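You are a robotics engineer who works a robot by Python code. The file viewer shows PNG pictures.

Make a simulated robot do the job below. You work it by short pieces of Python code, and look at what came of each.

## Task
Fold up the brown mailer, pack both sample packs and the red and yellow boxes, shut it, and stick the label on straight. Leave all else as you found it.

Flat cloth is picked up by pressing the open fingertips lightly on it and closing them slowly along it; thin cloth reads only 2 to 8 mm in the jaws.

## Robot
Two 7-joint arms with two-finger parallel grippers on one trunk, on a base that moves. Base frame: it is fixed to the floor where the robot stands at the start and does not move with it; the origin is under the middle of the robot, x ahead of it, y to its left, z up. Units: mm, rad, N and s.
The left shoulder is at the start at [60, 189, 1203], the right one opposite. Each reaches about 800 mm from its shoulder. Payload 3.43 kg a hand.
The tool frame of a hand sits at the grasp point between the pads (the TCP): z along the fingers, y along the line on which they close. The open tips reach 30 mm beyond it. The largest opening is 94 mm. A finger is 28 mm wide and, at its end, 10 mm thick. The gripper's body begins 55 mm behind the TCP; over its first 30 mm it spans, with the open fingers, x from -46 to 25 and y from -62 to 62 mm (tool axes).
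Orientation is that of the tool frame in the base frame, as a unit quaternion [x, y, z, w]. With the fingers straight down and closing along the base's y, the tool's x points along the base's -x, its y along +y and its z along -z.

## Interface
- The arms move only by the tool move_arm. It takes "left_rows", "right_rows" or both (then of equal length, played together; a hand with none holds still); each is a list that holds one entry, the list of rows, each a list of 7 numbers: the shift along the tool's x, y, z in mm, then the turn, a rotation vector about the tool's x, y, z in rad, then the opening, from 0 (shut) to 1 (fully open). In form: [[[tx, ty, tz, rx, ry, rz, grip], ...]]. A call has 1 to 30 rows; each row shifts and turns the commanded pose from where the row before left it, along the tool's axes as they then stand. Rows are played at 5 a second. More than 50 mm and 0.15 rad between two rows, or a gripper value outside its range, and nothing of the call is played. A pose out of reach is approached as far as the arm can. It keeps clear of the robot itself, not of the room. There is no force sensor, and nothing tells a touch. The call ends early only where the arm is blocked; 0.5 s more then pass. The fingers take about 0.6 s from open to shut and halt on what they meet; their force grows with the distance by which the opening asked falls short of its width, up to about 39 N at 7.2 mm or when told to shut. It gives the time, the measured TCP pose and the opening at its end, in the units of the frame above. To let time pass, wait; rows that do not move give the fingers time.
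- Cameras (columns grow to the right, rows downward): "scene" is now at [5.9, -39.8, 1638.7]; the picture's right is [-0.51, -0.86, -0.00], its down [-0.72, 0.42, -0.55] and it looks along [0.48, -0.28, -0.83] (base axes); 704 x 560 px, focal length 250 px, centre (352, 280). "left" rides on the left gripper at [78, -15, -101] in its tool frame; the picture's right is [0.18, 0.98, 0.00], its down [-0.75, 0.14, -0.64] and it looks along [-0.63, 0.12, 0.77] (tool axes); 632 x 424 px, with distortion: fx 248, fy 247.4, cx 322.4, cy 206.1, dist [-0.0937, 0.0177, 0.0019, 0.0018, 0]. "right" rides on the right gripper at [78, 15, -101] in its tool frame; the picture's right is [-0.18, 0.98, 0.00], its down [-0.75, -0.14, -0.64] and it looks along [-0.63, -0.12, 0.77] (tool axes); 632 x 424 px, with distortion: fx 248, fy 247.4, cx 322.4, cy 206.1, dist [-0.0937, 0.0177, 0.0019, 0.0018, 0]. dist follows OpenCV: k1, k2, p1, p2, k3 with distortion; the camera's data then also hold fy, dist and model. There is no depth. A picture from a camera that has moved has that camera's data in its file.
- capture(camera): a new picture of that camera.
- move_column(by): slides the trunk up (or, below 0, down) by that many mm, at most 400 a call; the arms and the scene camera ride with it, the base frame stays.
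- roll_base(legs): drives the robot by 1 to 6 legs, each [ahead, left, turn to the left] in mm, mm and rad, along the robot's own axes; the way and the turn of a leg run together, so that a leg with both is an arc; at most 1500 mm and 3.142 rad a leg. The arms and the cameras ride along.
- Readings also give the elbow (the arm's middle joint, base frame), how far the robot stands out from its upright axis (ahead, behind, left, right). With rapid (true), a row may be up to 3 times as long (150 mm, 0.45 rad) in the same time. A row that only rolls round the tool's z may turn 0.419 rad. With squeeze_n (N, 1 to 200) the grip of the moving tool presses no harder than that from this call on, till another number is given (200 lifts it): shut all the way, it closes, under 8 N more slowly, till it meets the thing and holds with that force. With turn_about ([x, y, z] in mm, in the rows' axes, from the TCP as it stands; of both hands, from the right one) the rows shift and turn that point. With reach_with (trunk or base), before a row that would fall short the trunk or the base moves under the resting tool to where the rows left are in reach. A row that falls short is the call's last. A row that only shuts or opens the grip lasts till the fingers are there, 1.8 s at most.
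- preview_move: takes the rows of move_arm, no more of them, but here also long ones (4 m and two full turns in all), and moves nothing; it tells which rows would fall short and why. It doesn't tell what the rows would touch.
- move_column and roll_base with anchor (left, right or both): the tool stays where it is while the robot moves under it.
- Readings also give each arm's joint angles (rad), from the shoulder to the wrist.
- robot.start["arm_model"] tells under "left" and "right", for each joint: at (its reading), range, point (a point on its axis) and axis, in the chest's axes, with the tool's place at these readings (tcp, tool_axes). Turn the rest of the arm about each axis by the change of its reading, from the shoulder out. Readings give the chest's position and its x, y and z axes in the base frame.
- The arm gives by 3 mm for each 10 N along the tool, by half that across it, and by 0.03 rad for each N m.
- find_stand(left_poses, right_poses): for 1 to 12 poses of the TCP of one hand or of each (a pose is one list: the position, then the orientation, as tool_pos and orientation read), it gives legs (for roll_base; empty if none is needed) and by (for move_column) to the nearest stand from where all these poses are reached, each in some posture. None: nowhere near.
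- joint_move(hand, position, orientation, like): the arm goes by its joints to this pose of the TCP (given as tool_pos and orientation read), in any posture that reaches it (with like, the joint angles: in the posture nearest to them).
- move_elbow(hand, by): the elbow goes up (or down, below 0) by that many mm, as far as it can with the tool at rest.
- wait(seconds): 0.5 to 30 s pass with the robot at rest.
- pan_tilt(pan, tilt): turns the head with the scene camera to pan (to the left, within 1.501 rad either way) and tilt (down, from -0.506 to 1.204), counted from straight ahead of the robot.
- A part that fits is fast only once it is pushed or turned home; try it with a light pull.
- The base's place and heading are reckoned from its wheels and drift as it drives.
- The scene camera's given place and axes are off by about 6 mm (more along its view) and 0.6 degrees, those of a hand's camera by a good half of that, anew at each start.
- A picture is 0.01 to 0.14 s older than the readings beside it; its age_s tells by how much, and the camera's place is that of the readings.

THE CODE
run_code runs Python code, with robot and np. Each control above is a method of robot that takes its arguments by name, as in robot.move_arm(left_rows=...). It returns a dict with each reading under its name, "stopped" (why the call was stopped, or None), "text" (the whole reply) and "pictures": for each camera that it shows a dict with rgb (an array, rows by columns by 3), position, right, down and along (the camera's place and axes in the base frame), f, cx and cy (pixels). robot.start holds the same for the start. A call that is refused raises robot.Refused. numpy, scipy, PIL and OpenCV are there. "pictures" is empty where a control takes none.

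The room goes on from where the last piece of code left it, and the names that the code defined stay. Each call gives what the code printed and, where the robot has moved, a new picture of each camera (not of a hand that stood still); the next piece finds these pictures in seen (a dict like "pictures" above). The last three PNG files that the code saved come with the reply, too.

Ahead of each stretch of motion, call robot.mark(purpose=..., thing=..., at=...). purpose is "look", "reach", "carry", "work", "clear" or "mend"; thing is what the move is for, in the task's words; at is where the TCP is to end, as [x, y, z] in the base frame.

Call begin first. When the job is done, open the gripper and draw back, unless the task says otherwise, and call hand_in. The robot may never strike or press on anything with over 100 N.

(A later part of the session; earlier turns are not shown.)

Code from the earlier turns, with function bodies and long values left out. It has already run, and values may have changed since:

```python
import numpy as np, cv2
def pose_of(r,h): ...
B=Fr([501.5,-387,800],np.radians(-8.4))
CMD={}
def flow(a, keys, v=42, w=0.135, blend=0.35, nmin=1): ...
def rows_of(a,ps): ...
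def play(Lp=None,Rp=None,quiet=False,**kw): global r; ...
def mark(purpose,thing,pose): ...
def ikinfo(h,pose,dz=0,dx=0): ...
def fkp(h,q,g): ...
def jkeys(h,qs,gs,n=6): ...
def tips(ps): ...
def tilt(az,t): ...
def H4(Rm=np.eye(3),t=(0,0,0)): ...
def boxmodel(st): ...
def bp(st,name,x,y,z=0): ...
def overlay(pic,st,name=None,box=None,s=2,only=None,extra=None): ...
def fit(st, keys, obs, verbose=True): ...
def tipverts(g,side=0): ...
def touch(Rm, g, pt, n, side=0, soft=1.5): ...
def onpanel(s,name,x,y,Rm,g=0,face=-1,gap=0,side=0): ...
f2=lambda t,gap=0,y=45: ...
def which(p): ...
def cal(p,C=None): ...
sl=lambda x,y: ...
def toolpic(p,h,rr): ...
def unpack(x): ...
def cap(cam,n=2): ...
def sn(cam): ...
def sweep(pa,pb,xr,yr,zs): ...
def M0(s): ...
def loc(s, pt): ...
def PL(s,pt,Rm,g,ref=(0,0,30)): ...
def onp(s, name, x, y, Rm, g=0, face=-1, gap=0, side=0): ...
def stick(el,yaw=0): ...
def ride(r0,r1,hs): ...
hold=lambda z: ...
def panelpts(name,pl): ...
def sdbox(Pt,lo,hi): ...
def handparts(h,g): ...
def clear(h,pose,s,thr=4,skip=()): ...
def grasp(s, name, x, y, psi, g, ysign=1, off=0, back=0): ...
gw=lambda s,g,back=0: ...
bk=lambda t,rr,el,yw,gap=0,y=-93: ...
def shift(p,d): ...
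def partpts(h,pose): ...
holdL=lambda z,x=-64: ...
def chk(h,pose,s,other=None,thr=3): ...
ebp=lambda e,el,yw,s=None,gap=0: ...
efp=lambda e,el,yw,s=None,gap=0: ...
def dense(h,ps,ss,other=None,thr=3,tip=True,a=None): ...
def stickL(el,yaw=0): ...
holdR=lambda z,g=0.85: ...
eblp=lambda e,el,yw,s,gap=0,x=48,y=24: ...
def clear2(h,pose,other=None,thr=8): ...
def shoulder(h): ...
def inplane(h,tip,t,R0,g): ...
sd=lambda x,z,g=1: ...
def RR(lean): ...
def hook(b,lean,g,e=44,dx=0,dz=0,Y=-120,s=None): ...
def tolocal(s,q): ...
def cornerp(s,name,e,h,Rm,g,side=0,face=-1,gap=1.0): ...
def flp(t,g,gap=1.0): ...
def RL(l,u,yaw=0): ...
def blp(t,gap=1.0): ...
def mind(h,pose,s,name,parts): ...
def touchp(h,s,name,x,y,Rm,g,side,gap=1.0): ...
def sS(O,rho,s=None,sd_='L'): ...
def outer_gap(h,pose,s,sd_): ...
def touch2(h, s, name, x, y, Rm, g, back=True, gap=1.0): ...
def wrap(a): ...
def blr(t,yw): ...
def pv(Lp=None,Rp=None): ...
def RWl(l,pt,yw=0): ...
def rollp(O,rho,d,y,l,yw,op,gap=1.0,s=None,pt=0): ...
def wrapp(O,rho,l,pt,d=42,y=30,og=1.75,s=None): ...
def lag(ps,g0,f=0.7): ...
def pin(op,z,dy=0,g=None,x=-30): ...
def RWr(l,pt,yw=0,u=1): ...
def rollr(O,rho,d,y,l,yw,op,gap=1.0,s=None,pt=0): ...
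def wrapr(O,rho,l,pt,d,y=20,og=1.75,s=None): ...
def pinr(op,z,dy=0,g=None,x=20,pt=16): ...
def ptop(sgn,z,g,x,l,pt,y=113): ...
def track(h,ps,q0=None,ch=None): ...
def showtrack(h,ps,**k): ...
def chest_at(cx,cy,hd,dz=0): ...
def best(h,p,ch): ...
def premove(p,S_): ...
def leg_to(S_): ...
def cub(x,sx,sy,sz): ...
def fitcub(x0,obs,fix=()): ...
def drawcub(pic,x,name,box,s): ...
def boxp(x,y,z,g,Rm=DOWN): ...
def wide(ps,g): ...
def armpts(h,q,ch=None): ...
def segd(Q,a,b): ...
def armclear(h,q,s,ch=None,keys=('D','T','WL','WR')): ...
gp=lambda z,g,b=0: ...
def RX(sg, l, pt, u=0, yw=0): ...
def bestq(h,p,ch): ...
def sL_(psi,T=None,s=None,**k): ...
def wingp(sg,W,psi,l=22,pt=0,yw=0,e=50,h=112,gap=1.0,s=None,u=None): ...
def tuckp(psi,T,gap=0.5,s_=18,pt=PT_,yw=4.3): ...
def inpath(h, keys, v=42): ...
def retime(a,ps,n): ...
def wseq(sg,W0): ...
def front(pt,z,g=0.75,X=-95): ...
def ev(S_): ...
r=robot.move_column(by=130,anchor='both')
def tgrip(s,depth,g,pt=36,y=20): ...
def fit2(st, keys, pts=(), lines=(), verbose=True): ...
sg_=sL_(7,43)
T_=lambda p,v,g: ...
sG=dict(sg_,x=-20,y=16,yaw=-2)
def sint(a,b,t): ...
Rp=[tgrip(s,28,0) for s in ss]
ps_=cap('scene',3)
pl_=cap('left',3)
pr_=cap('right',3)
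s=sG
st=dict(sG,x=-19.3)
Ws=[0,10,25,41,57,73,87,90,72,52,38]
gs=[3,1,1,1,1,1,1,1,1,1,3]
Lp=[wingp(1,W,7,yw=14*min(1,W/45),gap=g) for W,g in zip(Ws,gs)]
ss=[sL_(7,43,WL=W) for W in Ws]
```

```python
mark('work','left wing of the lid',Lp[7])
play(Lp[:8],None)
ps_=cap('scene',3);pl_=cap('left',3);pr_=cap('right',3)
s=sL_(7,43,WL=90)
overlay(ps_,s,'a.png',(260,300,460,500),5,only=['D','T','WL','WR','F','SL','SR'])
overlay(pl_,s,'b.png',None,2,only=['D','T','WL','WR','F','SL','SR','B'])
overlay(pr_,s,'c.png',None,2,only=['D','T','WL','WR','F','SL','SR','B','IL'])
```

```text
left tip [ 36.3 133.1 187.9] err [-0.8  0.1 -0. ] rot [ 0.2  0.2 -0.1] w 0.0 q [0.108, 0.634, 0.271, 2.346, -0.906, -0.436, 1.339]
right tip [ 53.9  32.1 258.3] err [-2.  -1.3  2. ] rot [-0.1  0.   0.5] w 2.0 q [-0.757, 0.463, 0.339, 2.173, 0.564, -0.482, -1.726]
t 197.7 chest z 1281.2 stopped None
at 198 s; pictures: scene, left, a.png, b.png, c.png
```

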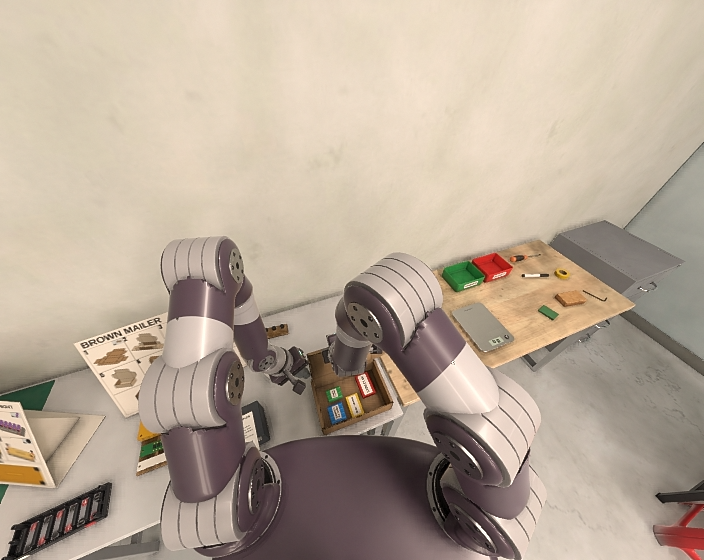

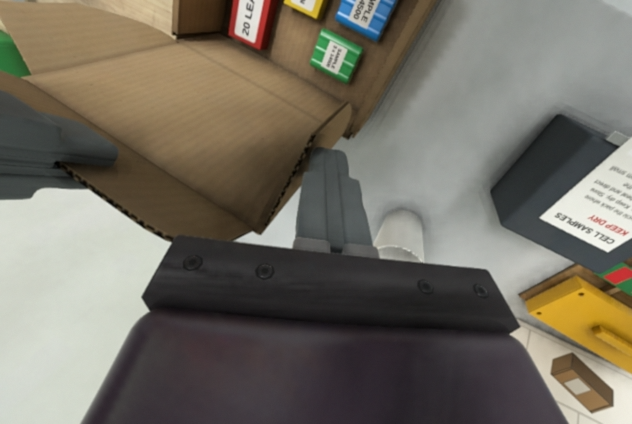

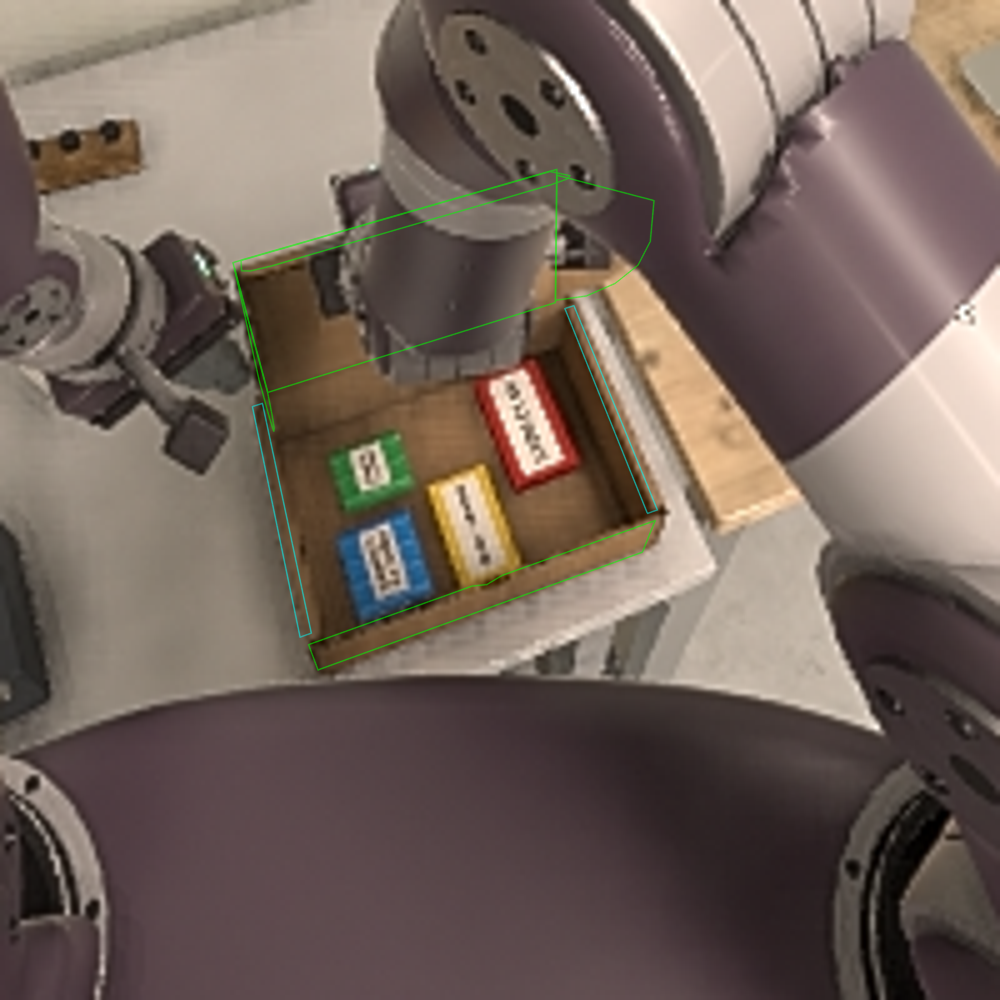

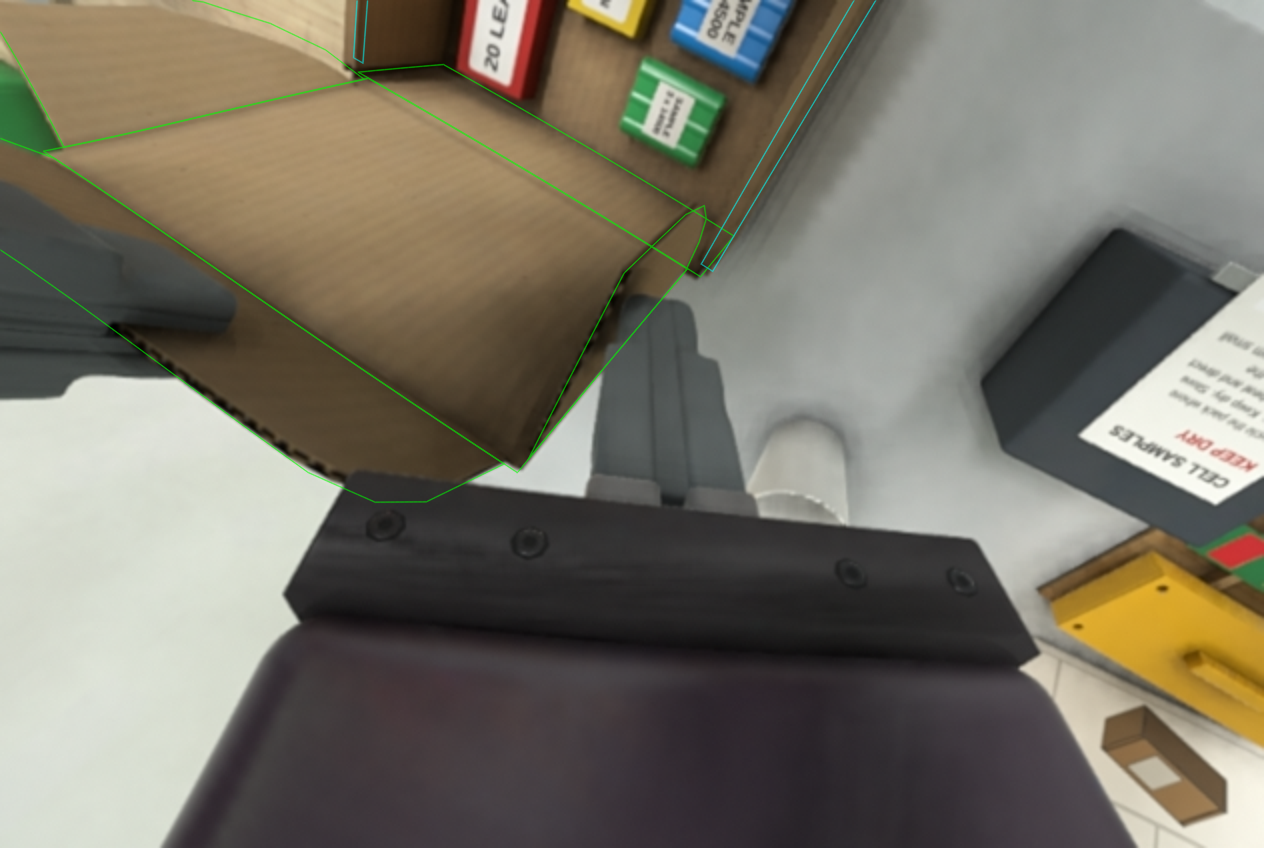

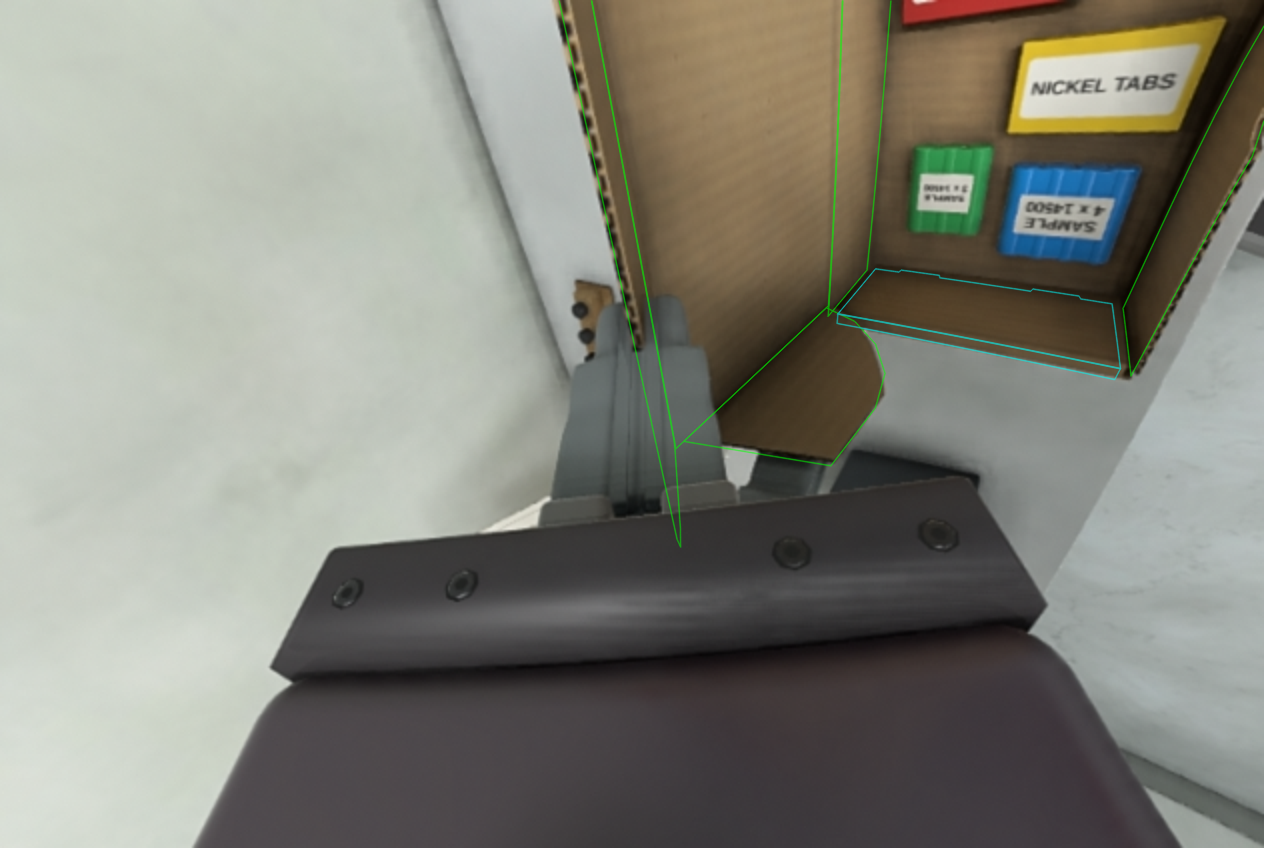

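```python
st=dict(st,x=-20.5,y=15.5,yaw=-1.9,WL=40,T=45,D=-1.5)
Lp=[wingp(1,W,psi,yw=14*min(1,W/45),gap=g) for W,psi,g in((72,7,1),(52,7,1),(38,6.5,3))]
a=CMD['right']
o=(a[0],a[1],0.3)
k1=T_(a,(0,4,-42),0.3)
k2=PL(st,(62,-110,300),RX(-1,16,16),0.1)
k3=PL(st,(102,-178,250),RX(-1,22,0,0,5),0)
k4=wingp(-1,22,6,yw=7,gap=9)
print(tips([k1,k2,k3,k4]))
Rp=[a,a,a,o]+flow(o,[k1,k2,k3,k4],v=38)
for psi in(4,8):
    print('psi',psi);dense('right',Rp[5:],sL_(psi),Lp[-1],thr=8,a=Rp[4])
print(pv(Lp,Rp));showtrack('right',Rp[3:])
print(np.round([np.linalg.norm(x[:3]) for x in rows_of(CMD['right'],Rp)],1),np.round([np.linalg.norm(x[3:6]) for x in rows_of(CMD['right'],Rp)],2))
for q in track('right',Rp[3:]): print(armclear('right',q,st),end=' ')
```

```text
[[  28.    34.3  288. ]
 [  37.8  -96.5  300. ]
 [  75.5 -165.8  250. ]
 [  63.5 -154.8  182.1]]
psi 4
 row 0 {'T/tip+': 2.0}
 row 1 {'T/tip+': 7.0}
psi 8
 row 8 {'WR/tip+': 4.0}
every row is in reach
[ 56.  33. 256.] 0.30 [-0.76  0.43  0.41  2.12  0.58 -0.47 -1.74]
[ 36.  31. 280.] 0.30 [-0.77  0.29  0.46  2.18  0.64 -0.43 -1.79]
[ 30.   9. 290.] 0.26 [-0.65  0.19  0.5   2.17  0.44 -0.3  -1.69]
[ 33. -24. 293.] 0.21 [-0.46  0.29  0.28  2.26 -0.27 -0.19 -1.13]
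[ 35. -57. 296.] 0.16 [-0.28  0.5  -0.08  2.38 -1.35 -0.2  -0.2 ]
[ 38. -89. 297.] 0.11 [-0.14  0.57 -0.15  2.3  -2.05 -0.34  0.4 ]
[  48. -116.  286.] 0.07 [-0.05  0.52  0.13  1.99 -2.36 -0.5   0.66]
[  62. -140.  268.] 0.04 [ 0.01  0.66  0.11  1.82 -2.51 -0.65  0.79]
[  72. -160.  248.] 0.01 [ 0.04  0.82  0.03  1.69 -2.59 -0.77  0.87]
[  70. -160.  217.] 0.00 [ 0.05  0.9   0.02  1.68 -2.57 -0.73  0.84]
[  64. -155.  182.] 0.00 [ 0.04  0.91  0.16  1.62 -2.5  -0.66  0.78]
[ 0.   0.   0.   0.  31.2 26.2 35.4 35.4 34.5 33.1 35.1 31.3 31.  35.5] [0.  0.  0.  0.  0.  0.1 0.1 0.1 0.1 0.1 0.1 0.1 0.  0. ]
{'D': 221, 'T': 154, 'WL': 238, 'WR': 253} {'D': 251, 'T': 185, 'WL': 269, 'WR': 280} {'D': 262, 'T': 196, 'WL': 290, 'WR': 280} {'D': 262, 'T': 197, 'WL': 310, 'WR': 269} {'D': 260, 'T': 199, 'WL': 335, 'WR': 266} {'D': 261, 'T': 207, 'WL': 361, 'WR': 267} {'D': 254, 'T': 207, 'WL': 374, 'WR': 259} {'D': 244, 'T': 207, 'WL': 384, 'WR': 247} {'D': 236, 'T': 207, 'WL': 391, 'WR': 236} {'D': 212, 'T': 186, 'WL': 377, 'WR': 208} {'D': 182, 'T': 158, 'WL': 356, 'WR': 173}
at 198 s; pictures: scene
```

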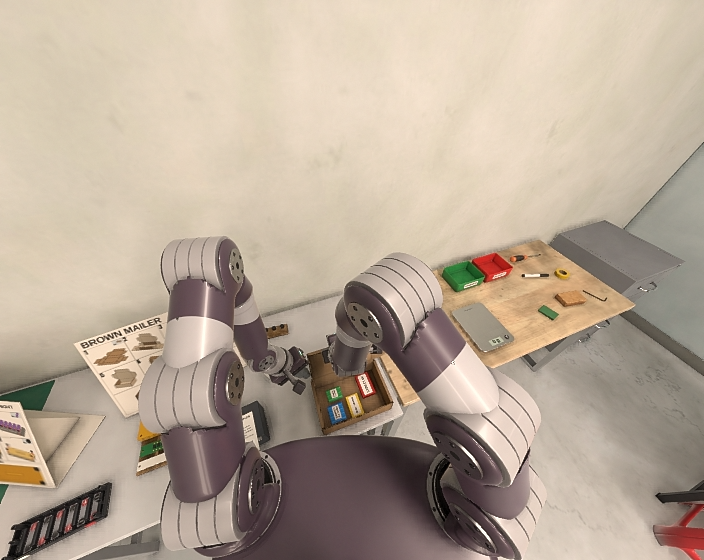

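```python
k1=T_(a,(0,2,-50),0.3)
k2=PL(st,(55,-100,305),RX(-1,22,22),0.1)
k3=PL(st,(104,-180,255),RX(-1,22,0,0,5),0)
k4=wingp(-1,22,6,yw=7,gap=10)
Rp=[a,a,a,o]+flow(o,[k1,k2,k3,k4],v=38)
for psi in(4,8):
    print('psi',psi);dense('right',Rp[5:],sL_(psi),Lp[-1],thr=8,a=Rp[4])
t=pv(Lp,Rp);print(t);showtrack('right',Rp[3:])
if t.startswith('every row'):
    mark('reach','right wing of the lid',Rp[-1])
    play(Lp,Rp)
    ps_=cap('scene',3);pl_=cap('left',3);pr_=cap('right',3)
    s=sL_(5)
    overlay(ps_,s,'a.png',(260,300,460,500),5,only=['D','T','WL','WR','F','SL','SR'])
    overlay(pl_,s,'b.png',None,2,only=['D','T','WL','WR','F','SL','SR','B'])
    overlay(pr_,s,'c.png',None,2,only=['D','T','WL','WR','F','SL','SR','B','IL'])
```

```text
psi 4
 row 0 {'T/tip+': 4.0}
psi 8
 row 8 {'WR/tip+': 5.0}
every row is in reach
[ 56.  33. 256.] 0.30 [-0.76  0.43  0.41  2.12  0.58 -0.47 -1.74]
[ 35.  33. 284.] 0.30 [-0.78  0.3   0.42  2.2   0.66 -0.44 -1.79]
[ 26.  13. 297.] 0.26 [-0.67  0.15  0.52  2.19  0.43 -0.32 -1.66]
[ 28. -20. 299.] 0.21 [-0.44  0.23  0.35  2.28 -0.36 -0.27 -1.04]
[ 30. -54. 302.] 0.15 [-0.23  0.37  0.13  2.34 -1.14 -0.33 -0.42]
[ 34. -87. 301.] 0.10 [-0.07  0.49 -0.01  2.3  -1.71 -0.43  0.04]
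[  47. -115.  287.] 0.07 [-0.    0.52  0.14  2.02 -2.15 -0.53  0.45]
[  63. -142.  271.] 0.03 [ 0.03  0.63  0.16  1.79 -2.45 -0.67  0.73]
[  74. -162.  250.] 0.01 [ 0.05  0.78  0.11  1.63 -2.6  -0.79  0.87]
[  71. -161.  218.] 0.00 [ 0.05  0.83  0.16  1.58 -2.58 -0.75  0.86]
[  64. -155.  182.] 0.00 [ 0.04  0.92  0.13  1.63 -2.5  -0.66  0.78]
left tip [ 58.9 171.9 186.5] err [-0.2  0.7  1.4] rot [ 0.4  0.3 -0.2] w 0.0 q [0.274, 0.695, 0.187, 2.327, -1.171, -0.4, 1.408]
right tip [  63.8 -155.6  185. ] err [-0.9 -0.3  2.9] rot [-0.1 -0.6  0.2] w 0.0 q [0.042, 1.037, -0.133, 1.799, -2.47, -0.637, 0.742]
t 202.0 chest z 1281.6 stopped None
at 202 s; pictures: scene, right, left, a.png, b.png, c.png
```

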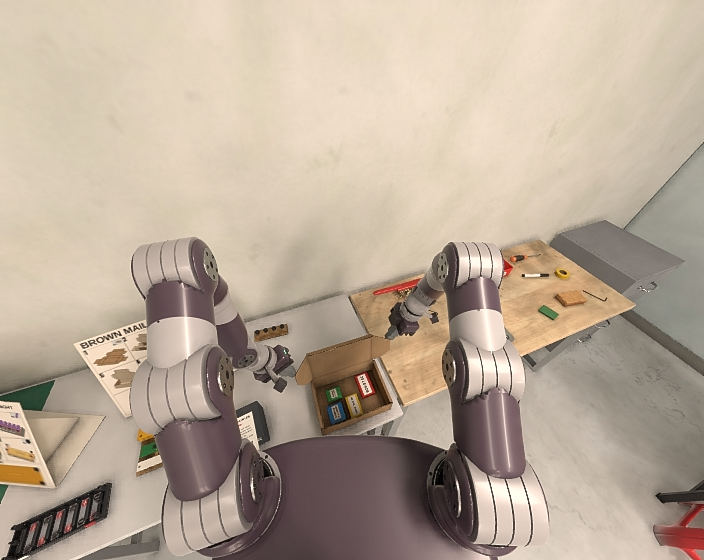

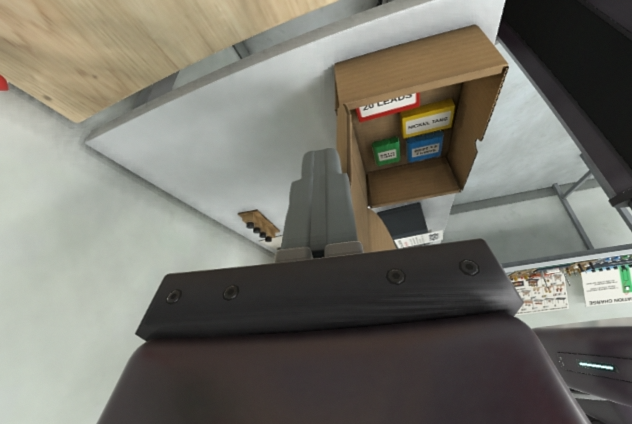

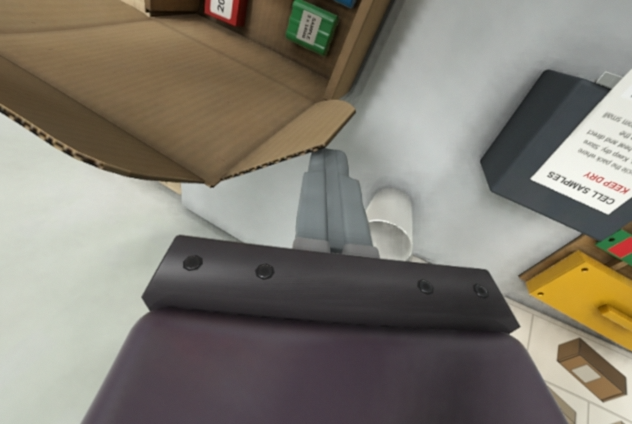

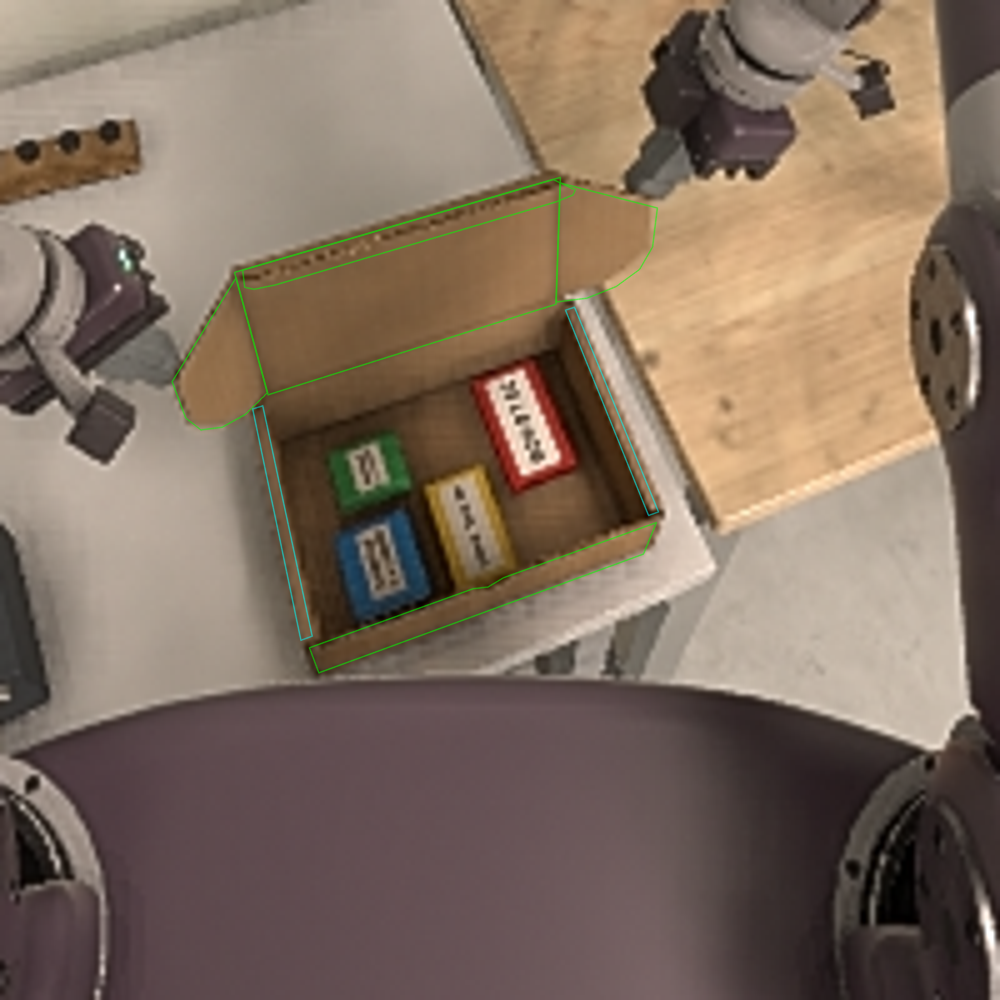

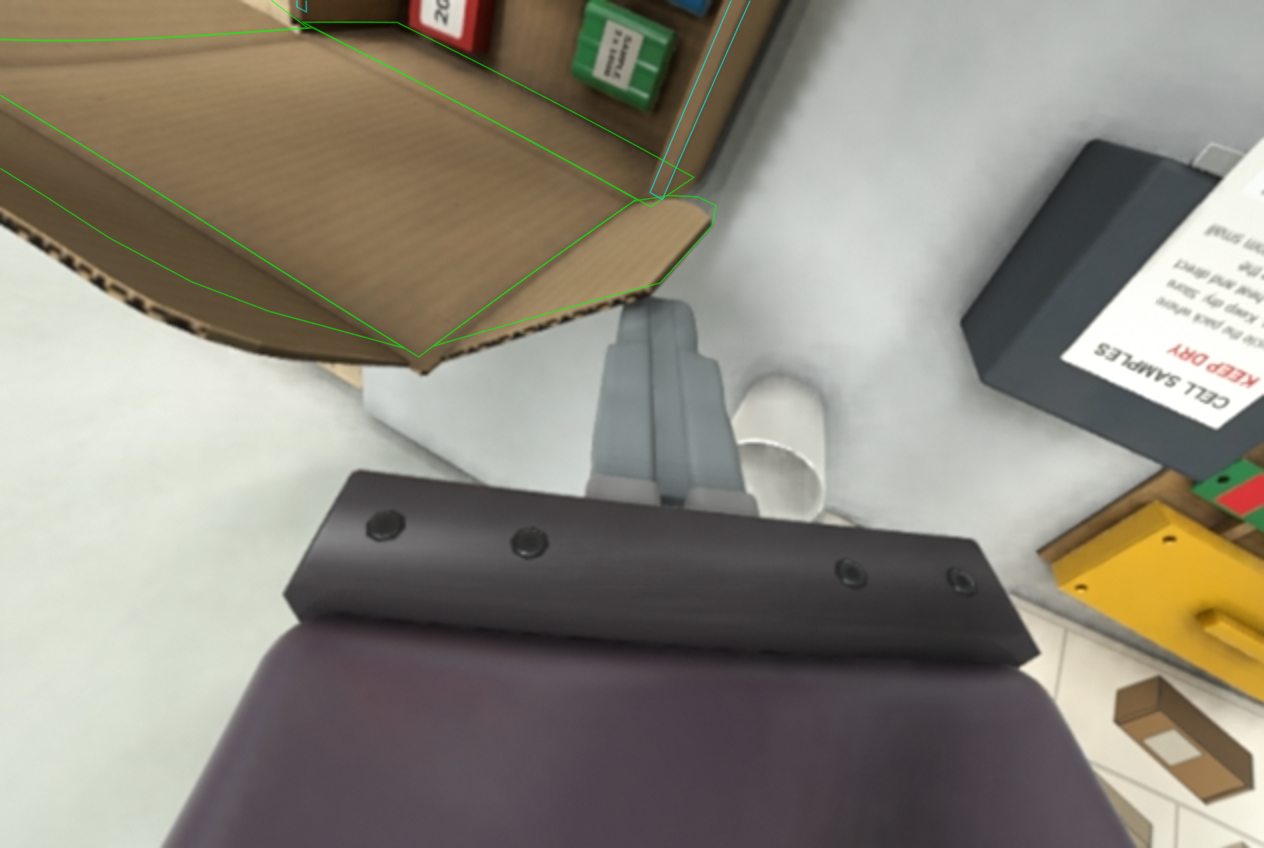

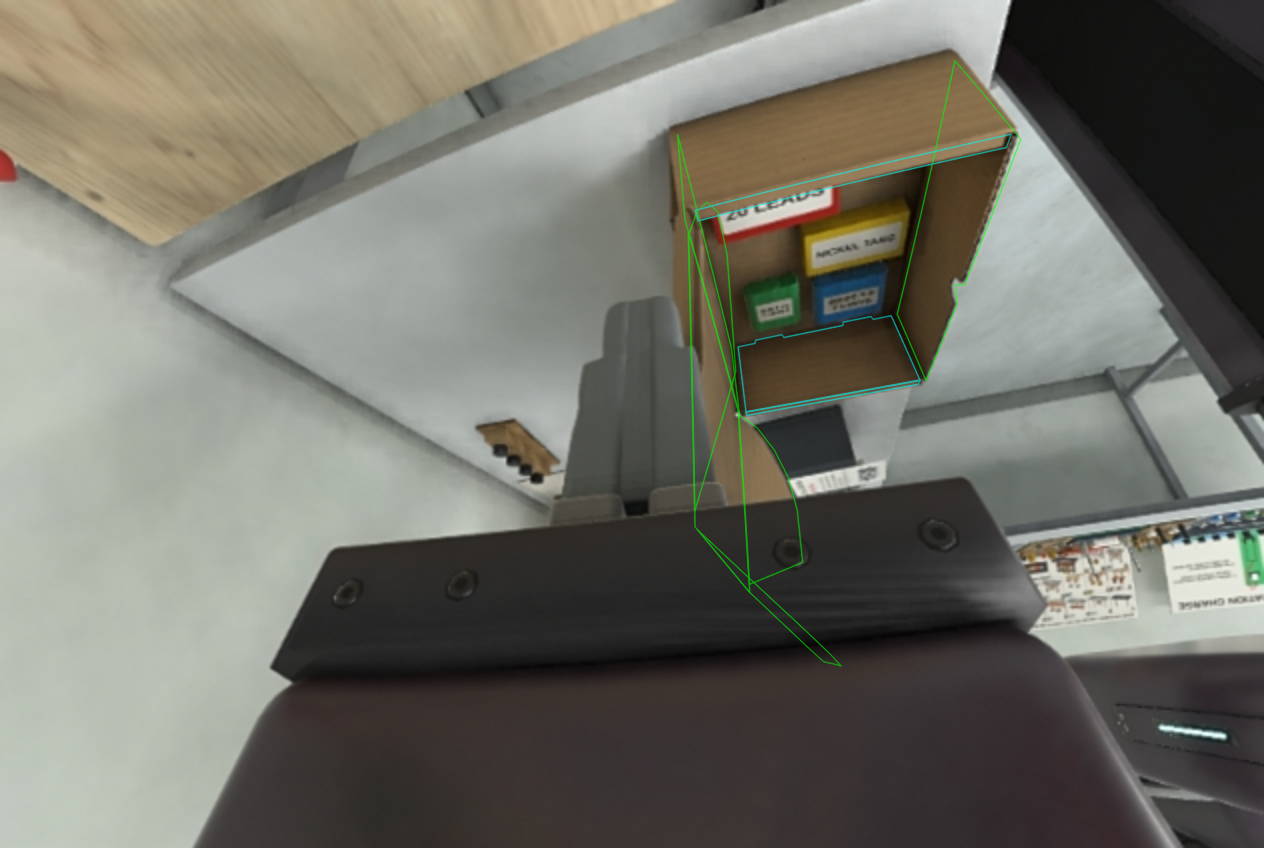

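```python
s1=fit2(st,['D','T','WL'],[(pl_,'D',(152,106,0),(212.5,185.5)),(pl_,'WL',(64,-123,0),(327.5,145)),(pl_,'WL',(0,-146,0),(220,180))],[(pl_,'T',(67,-20,0),(67,84,0),[(0,105.5),(60,145)])])
st=dict(s1)
sch=[(25,43,7,1.5),(33,51,6.5,1),(42,60,5.5,1),(51,70,4.5,1),(61,79,3.5,1),(73,85,2.5,1),(85,91,1.2,1),(96,96,0,1)]
yw_=lambda W:14*min(1,W/45)
Rp=[wingp(-1,WR,psi,yw=yw_(WR),gap=g,e=e) for (WR,WL,psi,g),e in zip(sch,[53,53,52,51,50,50,50,50])]
Lp=[wingp(1,WL,psi,yw=yw_(WL),gap=g) for WR,WL,psi,g in sch]
ss=[sL_(psi,WL=WL,WR=WR) for WR,WL,psi,g in sch]
dn=[-8,-18,-28,-38,-48,-57]
Rd=[wingp(-1,96,psi,yw=14) for psi in dn];Ld=[wingp(1,96,psi,yw=14) for psi in dn];sd=[sL_(psi,WL=96,WR=96) for psi in dn]
print('L');dense('left',Lp+Ld,ss+sd,Rp+Rd,thr=7,tip=False)
print('R');dense('right',Rp+Rd,ss+sd,Lp+Ld,thr=7,tip=False)
print(np.c_[tips(Lp+Ld),tips(Rp+Rd)]);print(pv(Lp+Ld,Rp+Rd))
for h,ps in(('left',Lp+Ld),('right',Rp+Rd)):
    print(np.round([np.linalg.norm(x[:3]) for x in rows_of(CMD[h],ps)],1),np.round([np.linalg.norm(x[3:6]) for x in rows_of(CMD[h],ps)],2))
showtrack('left',Ld);showtrack('right',Rd)
print(clear('left',Ld[-1],sd[-1],14),clear('right',Rd[-1],sd[-1],14))
```

```text
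{'D': -4.5, 'T': 43.6, 'WL': 41.3} res [-3.7 -1.3 -2.5  0.9 -4.1 -1.5  0.1 -0.1]
L
 row 8 {'T/body': 7.0}
 row 9 {'T/body': 6.0}
 row 10 {'WL/fin-': 7.0}
 row 11 {'WL/fin-': 5.0}
 row 12 {'WL/fin-': 4.0}
 row 13 {'WL/fin-': 4.0}
R
 row 12 {'WR/fin+': 6.0}
 row 13 {'WR/fin+': 6.0}
[[  55.2  167.9  185.8   54.8 -153.6  183.4]
 [  48.5  163.   186.3   46.3 -150.2  184.1]
 [  41.5  157.   186.3   37.8 -144.7  184.5]
 [  35.2  149.5  186.    30.7 -138.3  184.5]
 [  30.5  142.2  185.5   24.5 -130.5  184.2]
 [  27.3  137.1  184.8   18.2 -120.8  183.8]
 [  24.1  132.   183.8   13.1 -110.5  182.8]
 [  21.2  127.7  182.7    8.  -100.4  181.8]
 [   6.1  128.2  174.7   -7.   -99.9  173.8]
 [ -10.9  128.8  161.8  -24.   -99.4  160.9]
 [ -25.4  129.3  146.2  -38.4  -98.9  145.2]
 [ -36.9  129.7  128.2  -49.8  -98.6  127.3]
 [ -45.2  129.9  108.5  -57.8  -98.4  107.6]
 [ -49.6  130.1   89.8  -62.1  -98.3   88.9]]
every row is in reach
[ 5.4  8.4  9.2  9.8  8.7  6.   6.1  5.3 17.1 21.3 21.3 21.3 21.4 19.2] [0. 0. 0. 0. 0. 0. 0. 0. 0. 0. 0. 0. 0. 0.]
[10.   9.6 10.7  9.7 10.  11.5 11.6 11.4 17.1 21.3 21.3 21.3 21.3 19.2] [0.  0.  0.1 0.  0.  0.  0.  0.  0.  0.  0.  0.  0.  0. ]
[  6. 128. 175.] 0.00 [ 0.05  0.52  0.56  2.27 -0.73 -0.51  1.21]
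[-11. 129. 162.] 0.00 [ 0.03  0.49  0.69  2.22 -0.65 -0.56  1.14]
[-25. 129. 146.] 0.00 [ 0.01  0.49  0.8   2.17 -0.59 -0.61  1.09]
[-37. 130. 128.] 0.00 [-0.01  0.49  0.93  2.08 -0.55 -0.65  1.06]
[-45. 130. 109.] 0.00 [-0.03  0.52  1.02  2.   -0.51 -0.69  1.04]
[-50. 130.  90.] 0.00 [-0.04  0.6   1.04  1.94 -0.48 -0.72  1.01]
[  -7. -100.  174.] 0.00 [-0.02  0.77  0.21  2.02 -1.95 -0.41  0.35]
[-24. -99. 161.] 0.00 [-0.01  0.73  0.34  1.99 -1.83 -0.4   0.21]
[-38. -99. 145.] 0.00 [ 0.01  0.72  0.44  1.96 -1.7  -0.39  0.05]
[-50. -99. 127.] 0.00 [ 0.02  0.7   0.57  1.88 -1.61 -0.38 -0.05]
[-58. -98. 108.] 0.00 [ 0.03  0.73  0.65  1.82 -1.52 -0.38 -0.16]
[-62. -98.  89.] 0.00 [ 0.03  0.75  0.73  1.75 -1.48 -0.38 -0.22]
['D/fin- 13', 'WL/tip+ 9', 'WL/tip- 1', 'WL/fin- 4', 'OL/tip+ 11', 'SL/tip+ 11', 'IL/tip+ 14'] ['WR/tip+ 1', 'WR/tip- 3', 'WR/fin+ 6', 'WR/fin- 8', 'OR/tip+ 11', 'OR/tip- 12', 'SR/tip+ 11', 'SR/tip- 12', 'IR/tip+ 13']
at 202 s; pictures: scene
```

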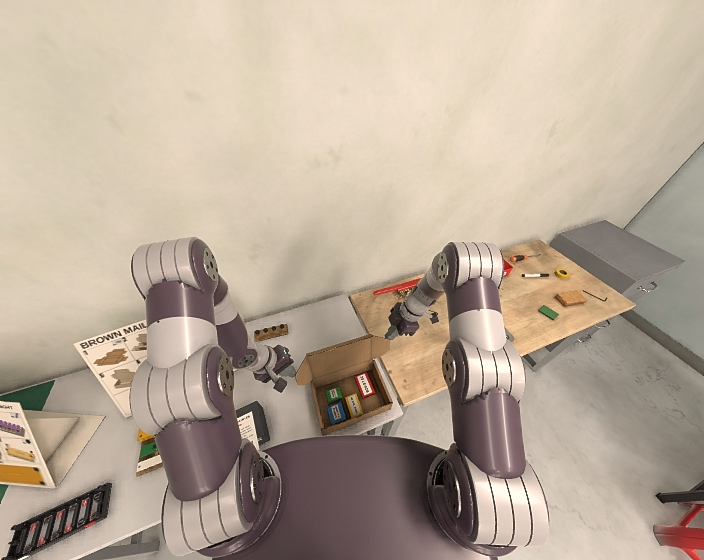

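```python
Lp=[wingp(1,WL,psi,l=22+4*(i+1)/8,yw=yw_(WL),gap=g) for i,(WR,WL,psi,g) in enumerate(sch)]
mark('work','both wings of the lid',Rp[-1])
play(Lp,Rp)
ps_=cap('scene',3);pl_=cap('left',3);pr_=cap('right',3)
s=sL_(0,WL=96,WR=96)
overlay(ps_,s,'a.png',(260,300,460,500),5,only=['D','T','WL','WR','F','SL','SR'])
overlay(pl_,s,'b.png',None,2,only=['D','T','WL','WR','F','SL','SR','B'])
overlay(pr_,s,'c.png',None,2,only=['D','T','WL','WR','F','SL','SR','B','IL'])
```

```text
left tip [ 20.5 127.6 182.8] err [-0.8 -0.1  0.7] rot [ 0.6 -0.1  0.1] w 0.0 q [0.126, 0.627, 0.363, 2.36, -0.808, -0.567, 1.203]
right tip [   7.7 -100.1  184.3] err [-0.4  0.3  2.5] rot [-0.1 -0.2  0.1] w 0.0 q [-0.04, 0.857, 0.007, 2.089, -2.021, -0.429, 0.454]
t 204.0 chest z 1281.6 stopped None
at 204 s; pictures: scene, right, left, a.png, b.png, c.png
```

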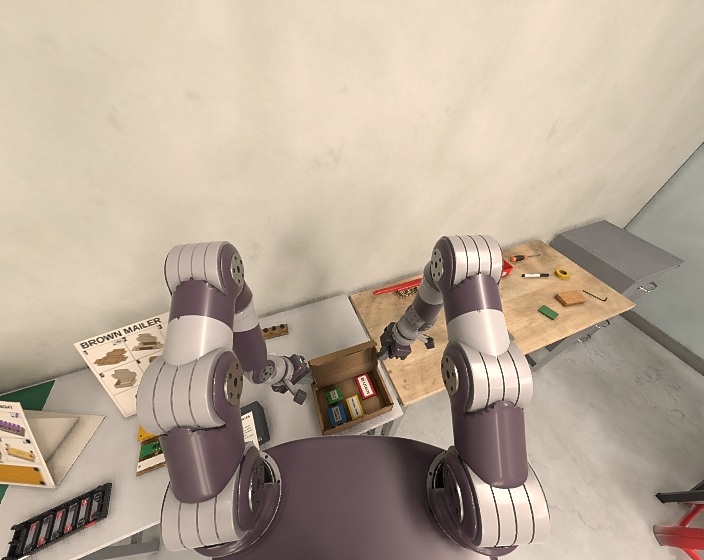

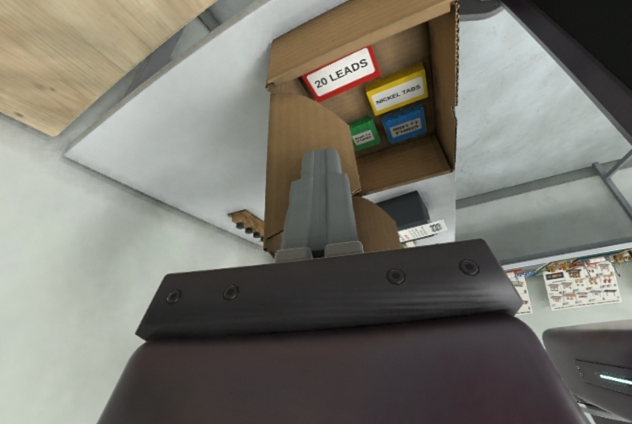

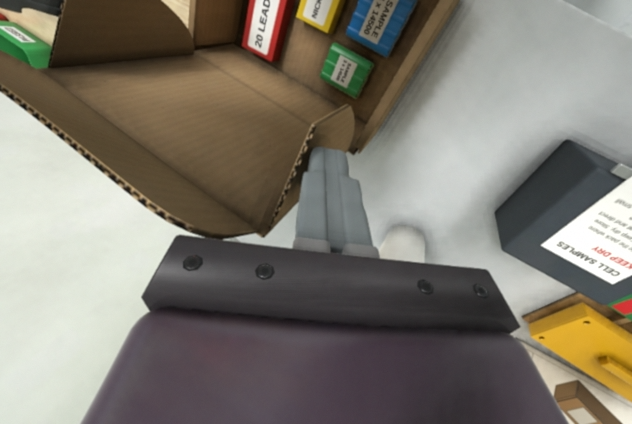

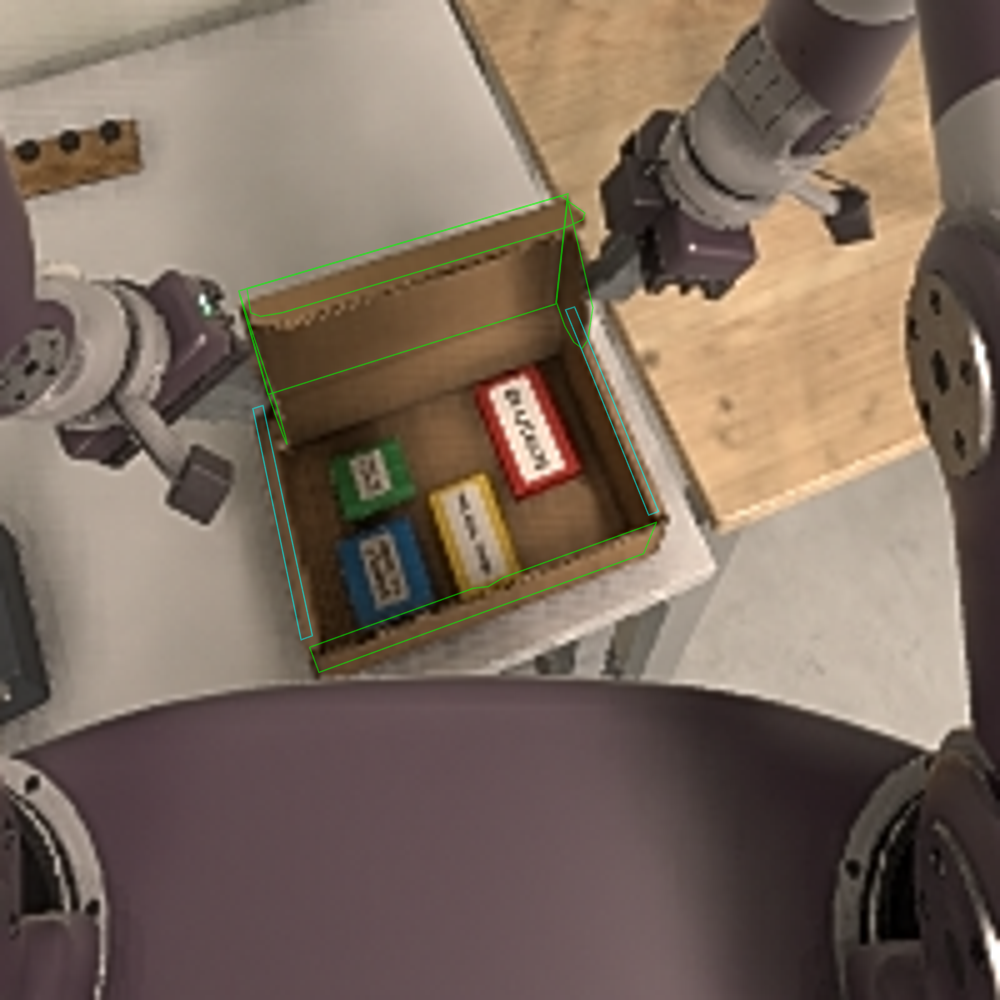

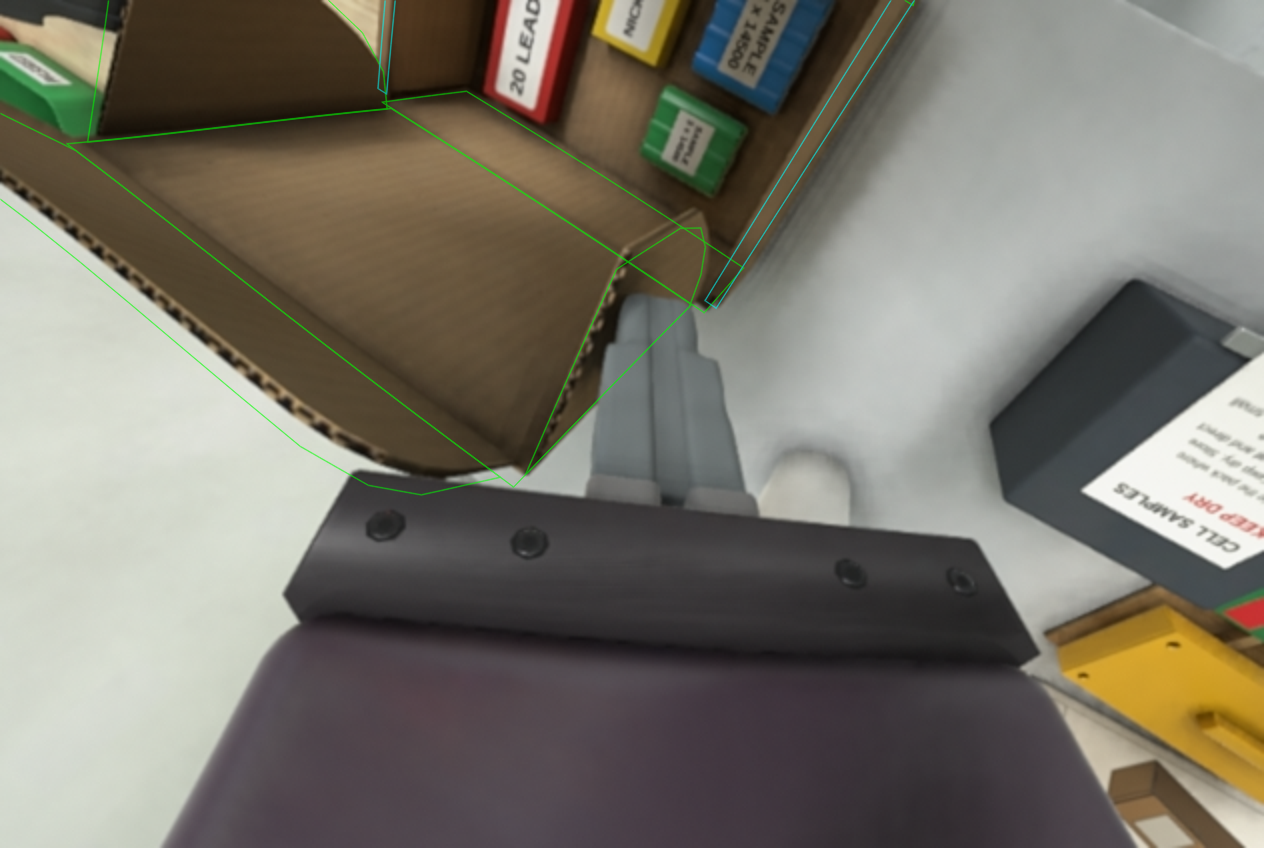

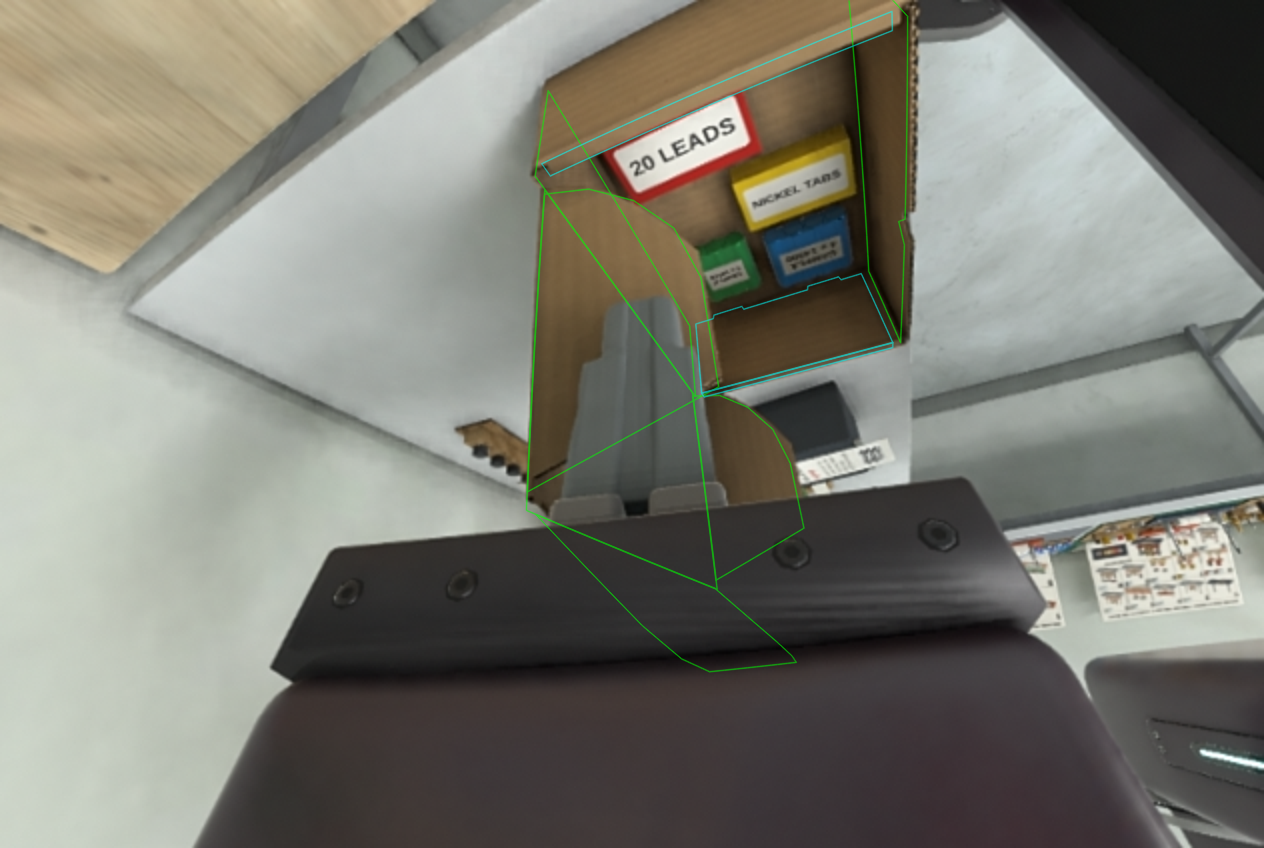

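```python
h2=lambda u,v:(u/2-0.25,v/2-0.25)
pts=[(pl_,'WL',(64,-123,0),h2(625,251)),(pl_,'D',(152,106,0),h2(527,472)),(pl_,'WR',(0,146,0),h2(103,133)),(pl_,'B',(72,-114,0),h2(387,101)),(pl_,'B',(72,114,0),h2(711,309)),
(pr_,'WR',(64,123,0),h2(721,385)),(pr_,'WR',(0,146,0),h2(533,481)),(pr_,'OR',(0,77,-1.5),h2(547,78)),(pr_,'B',(72,-114,0),h2(534,176)),(pr_,'F',(72,-114,0),h2(907,342))]
s1=fit2(sL_(0,WL=96,WR=96),['x','y','yaw','D','WL','WR','T'],pts,[(pl_,'WR',(0,146,0),(64,123,0),[h2(122,0)]),(pl_,'T',(67,-60,0),(67,84,0),[h2(0,173),h2(290,400)])])
overlay(ps_,s1,'a.png',(260,300,460,500),5,only=['D','T','WL','WR','F','SL','SR'])
overlay(pl_,s1,'b.png',None,2,only=['D','T','WL','WR','F','SL','SR','B'])
overlay(pr_,s1,'c.png',None,2,only=['D','T','WL','WR','F','SL','SR','B','IL'])
for h,w in(('left','WL'),('right','WR')):
    p,Rm=pose_of(r,h);M=boxmodel(s1)[w][0];V=(B.b(p)+(tipverts(0)*[11/12,1,1])@(B.R.T@Rm).T-M[:3,3])@M[:3,:3];print(h,V[np.argsort(-V[:,2])[:2]])
```

```text
{'x': -22.5, 'y': 15.6, 'yaw': -0.7, 'D': 3.4, 'WL': 96.3, 'WR': 99.8, 'T': 44.6} res [ 0.7 -1.4 -2.3  2.9 -7.4  2.6 -1.7  1.4 -0.3 -0.7  2.4  2.1  1.1  5.4 -2.4  3.4  1.   1.5 -0.3 -1.3  2.1  0.5 -0.5]
left [[  45.4 -113.2   -1.6]
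 [  23.5 -113.    -4.1]]
right [[ 51.5 115.3  -6.2]
 [ 43.  115.2  -6.9]]
at 204 s; pictures: a.png, b.png, c.png
```

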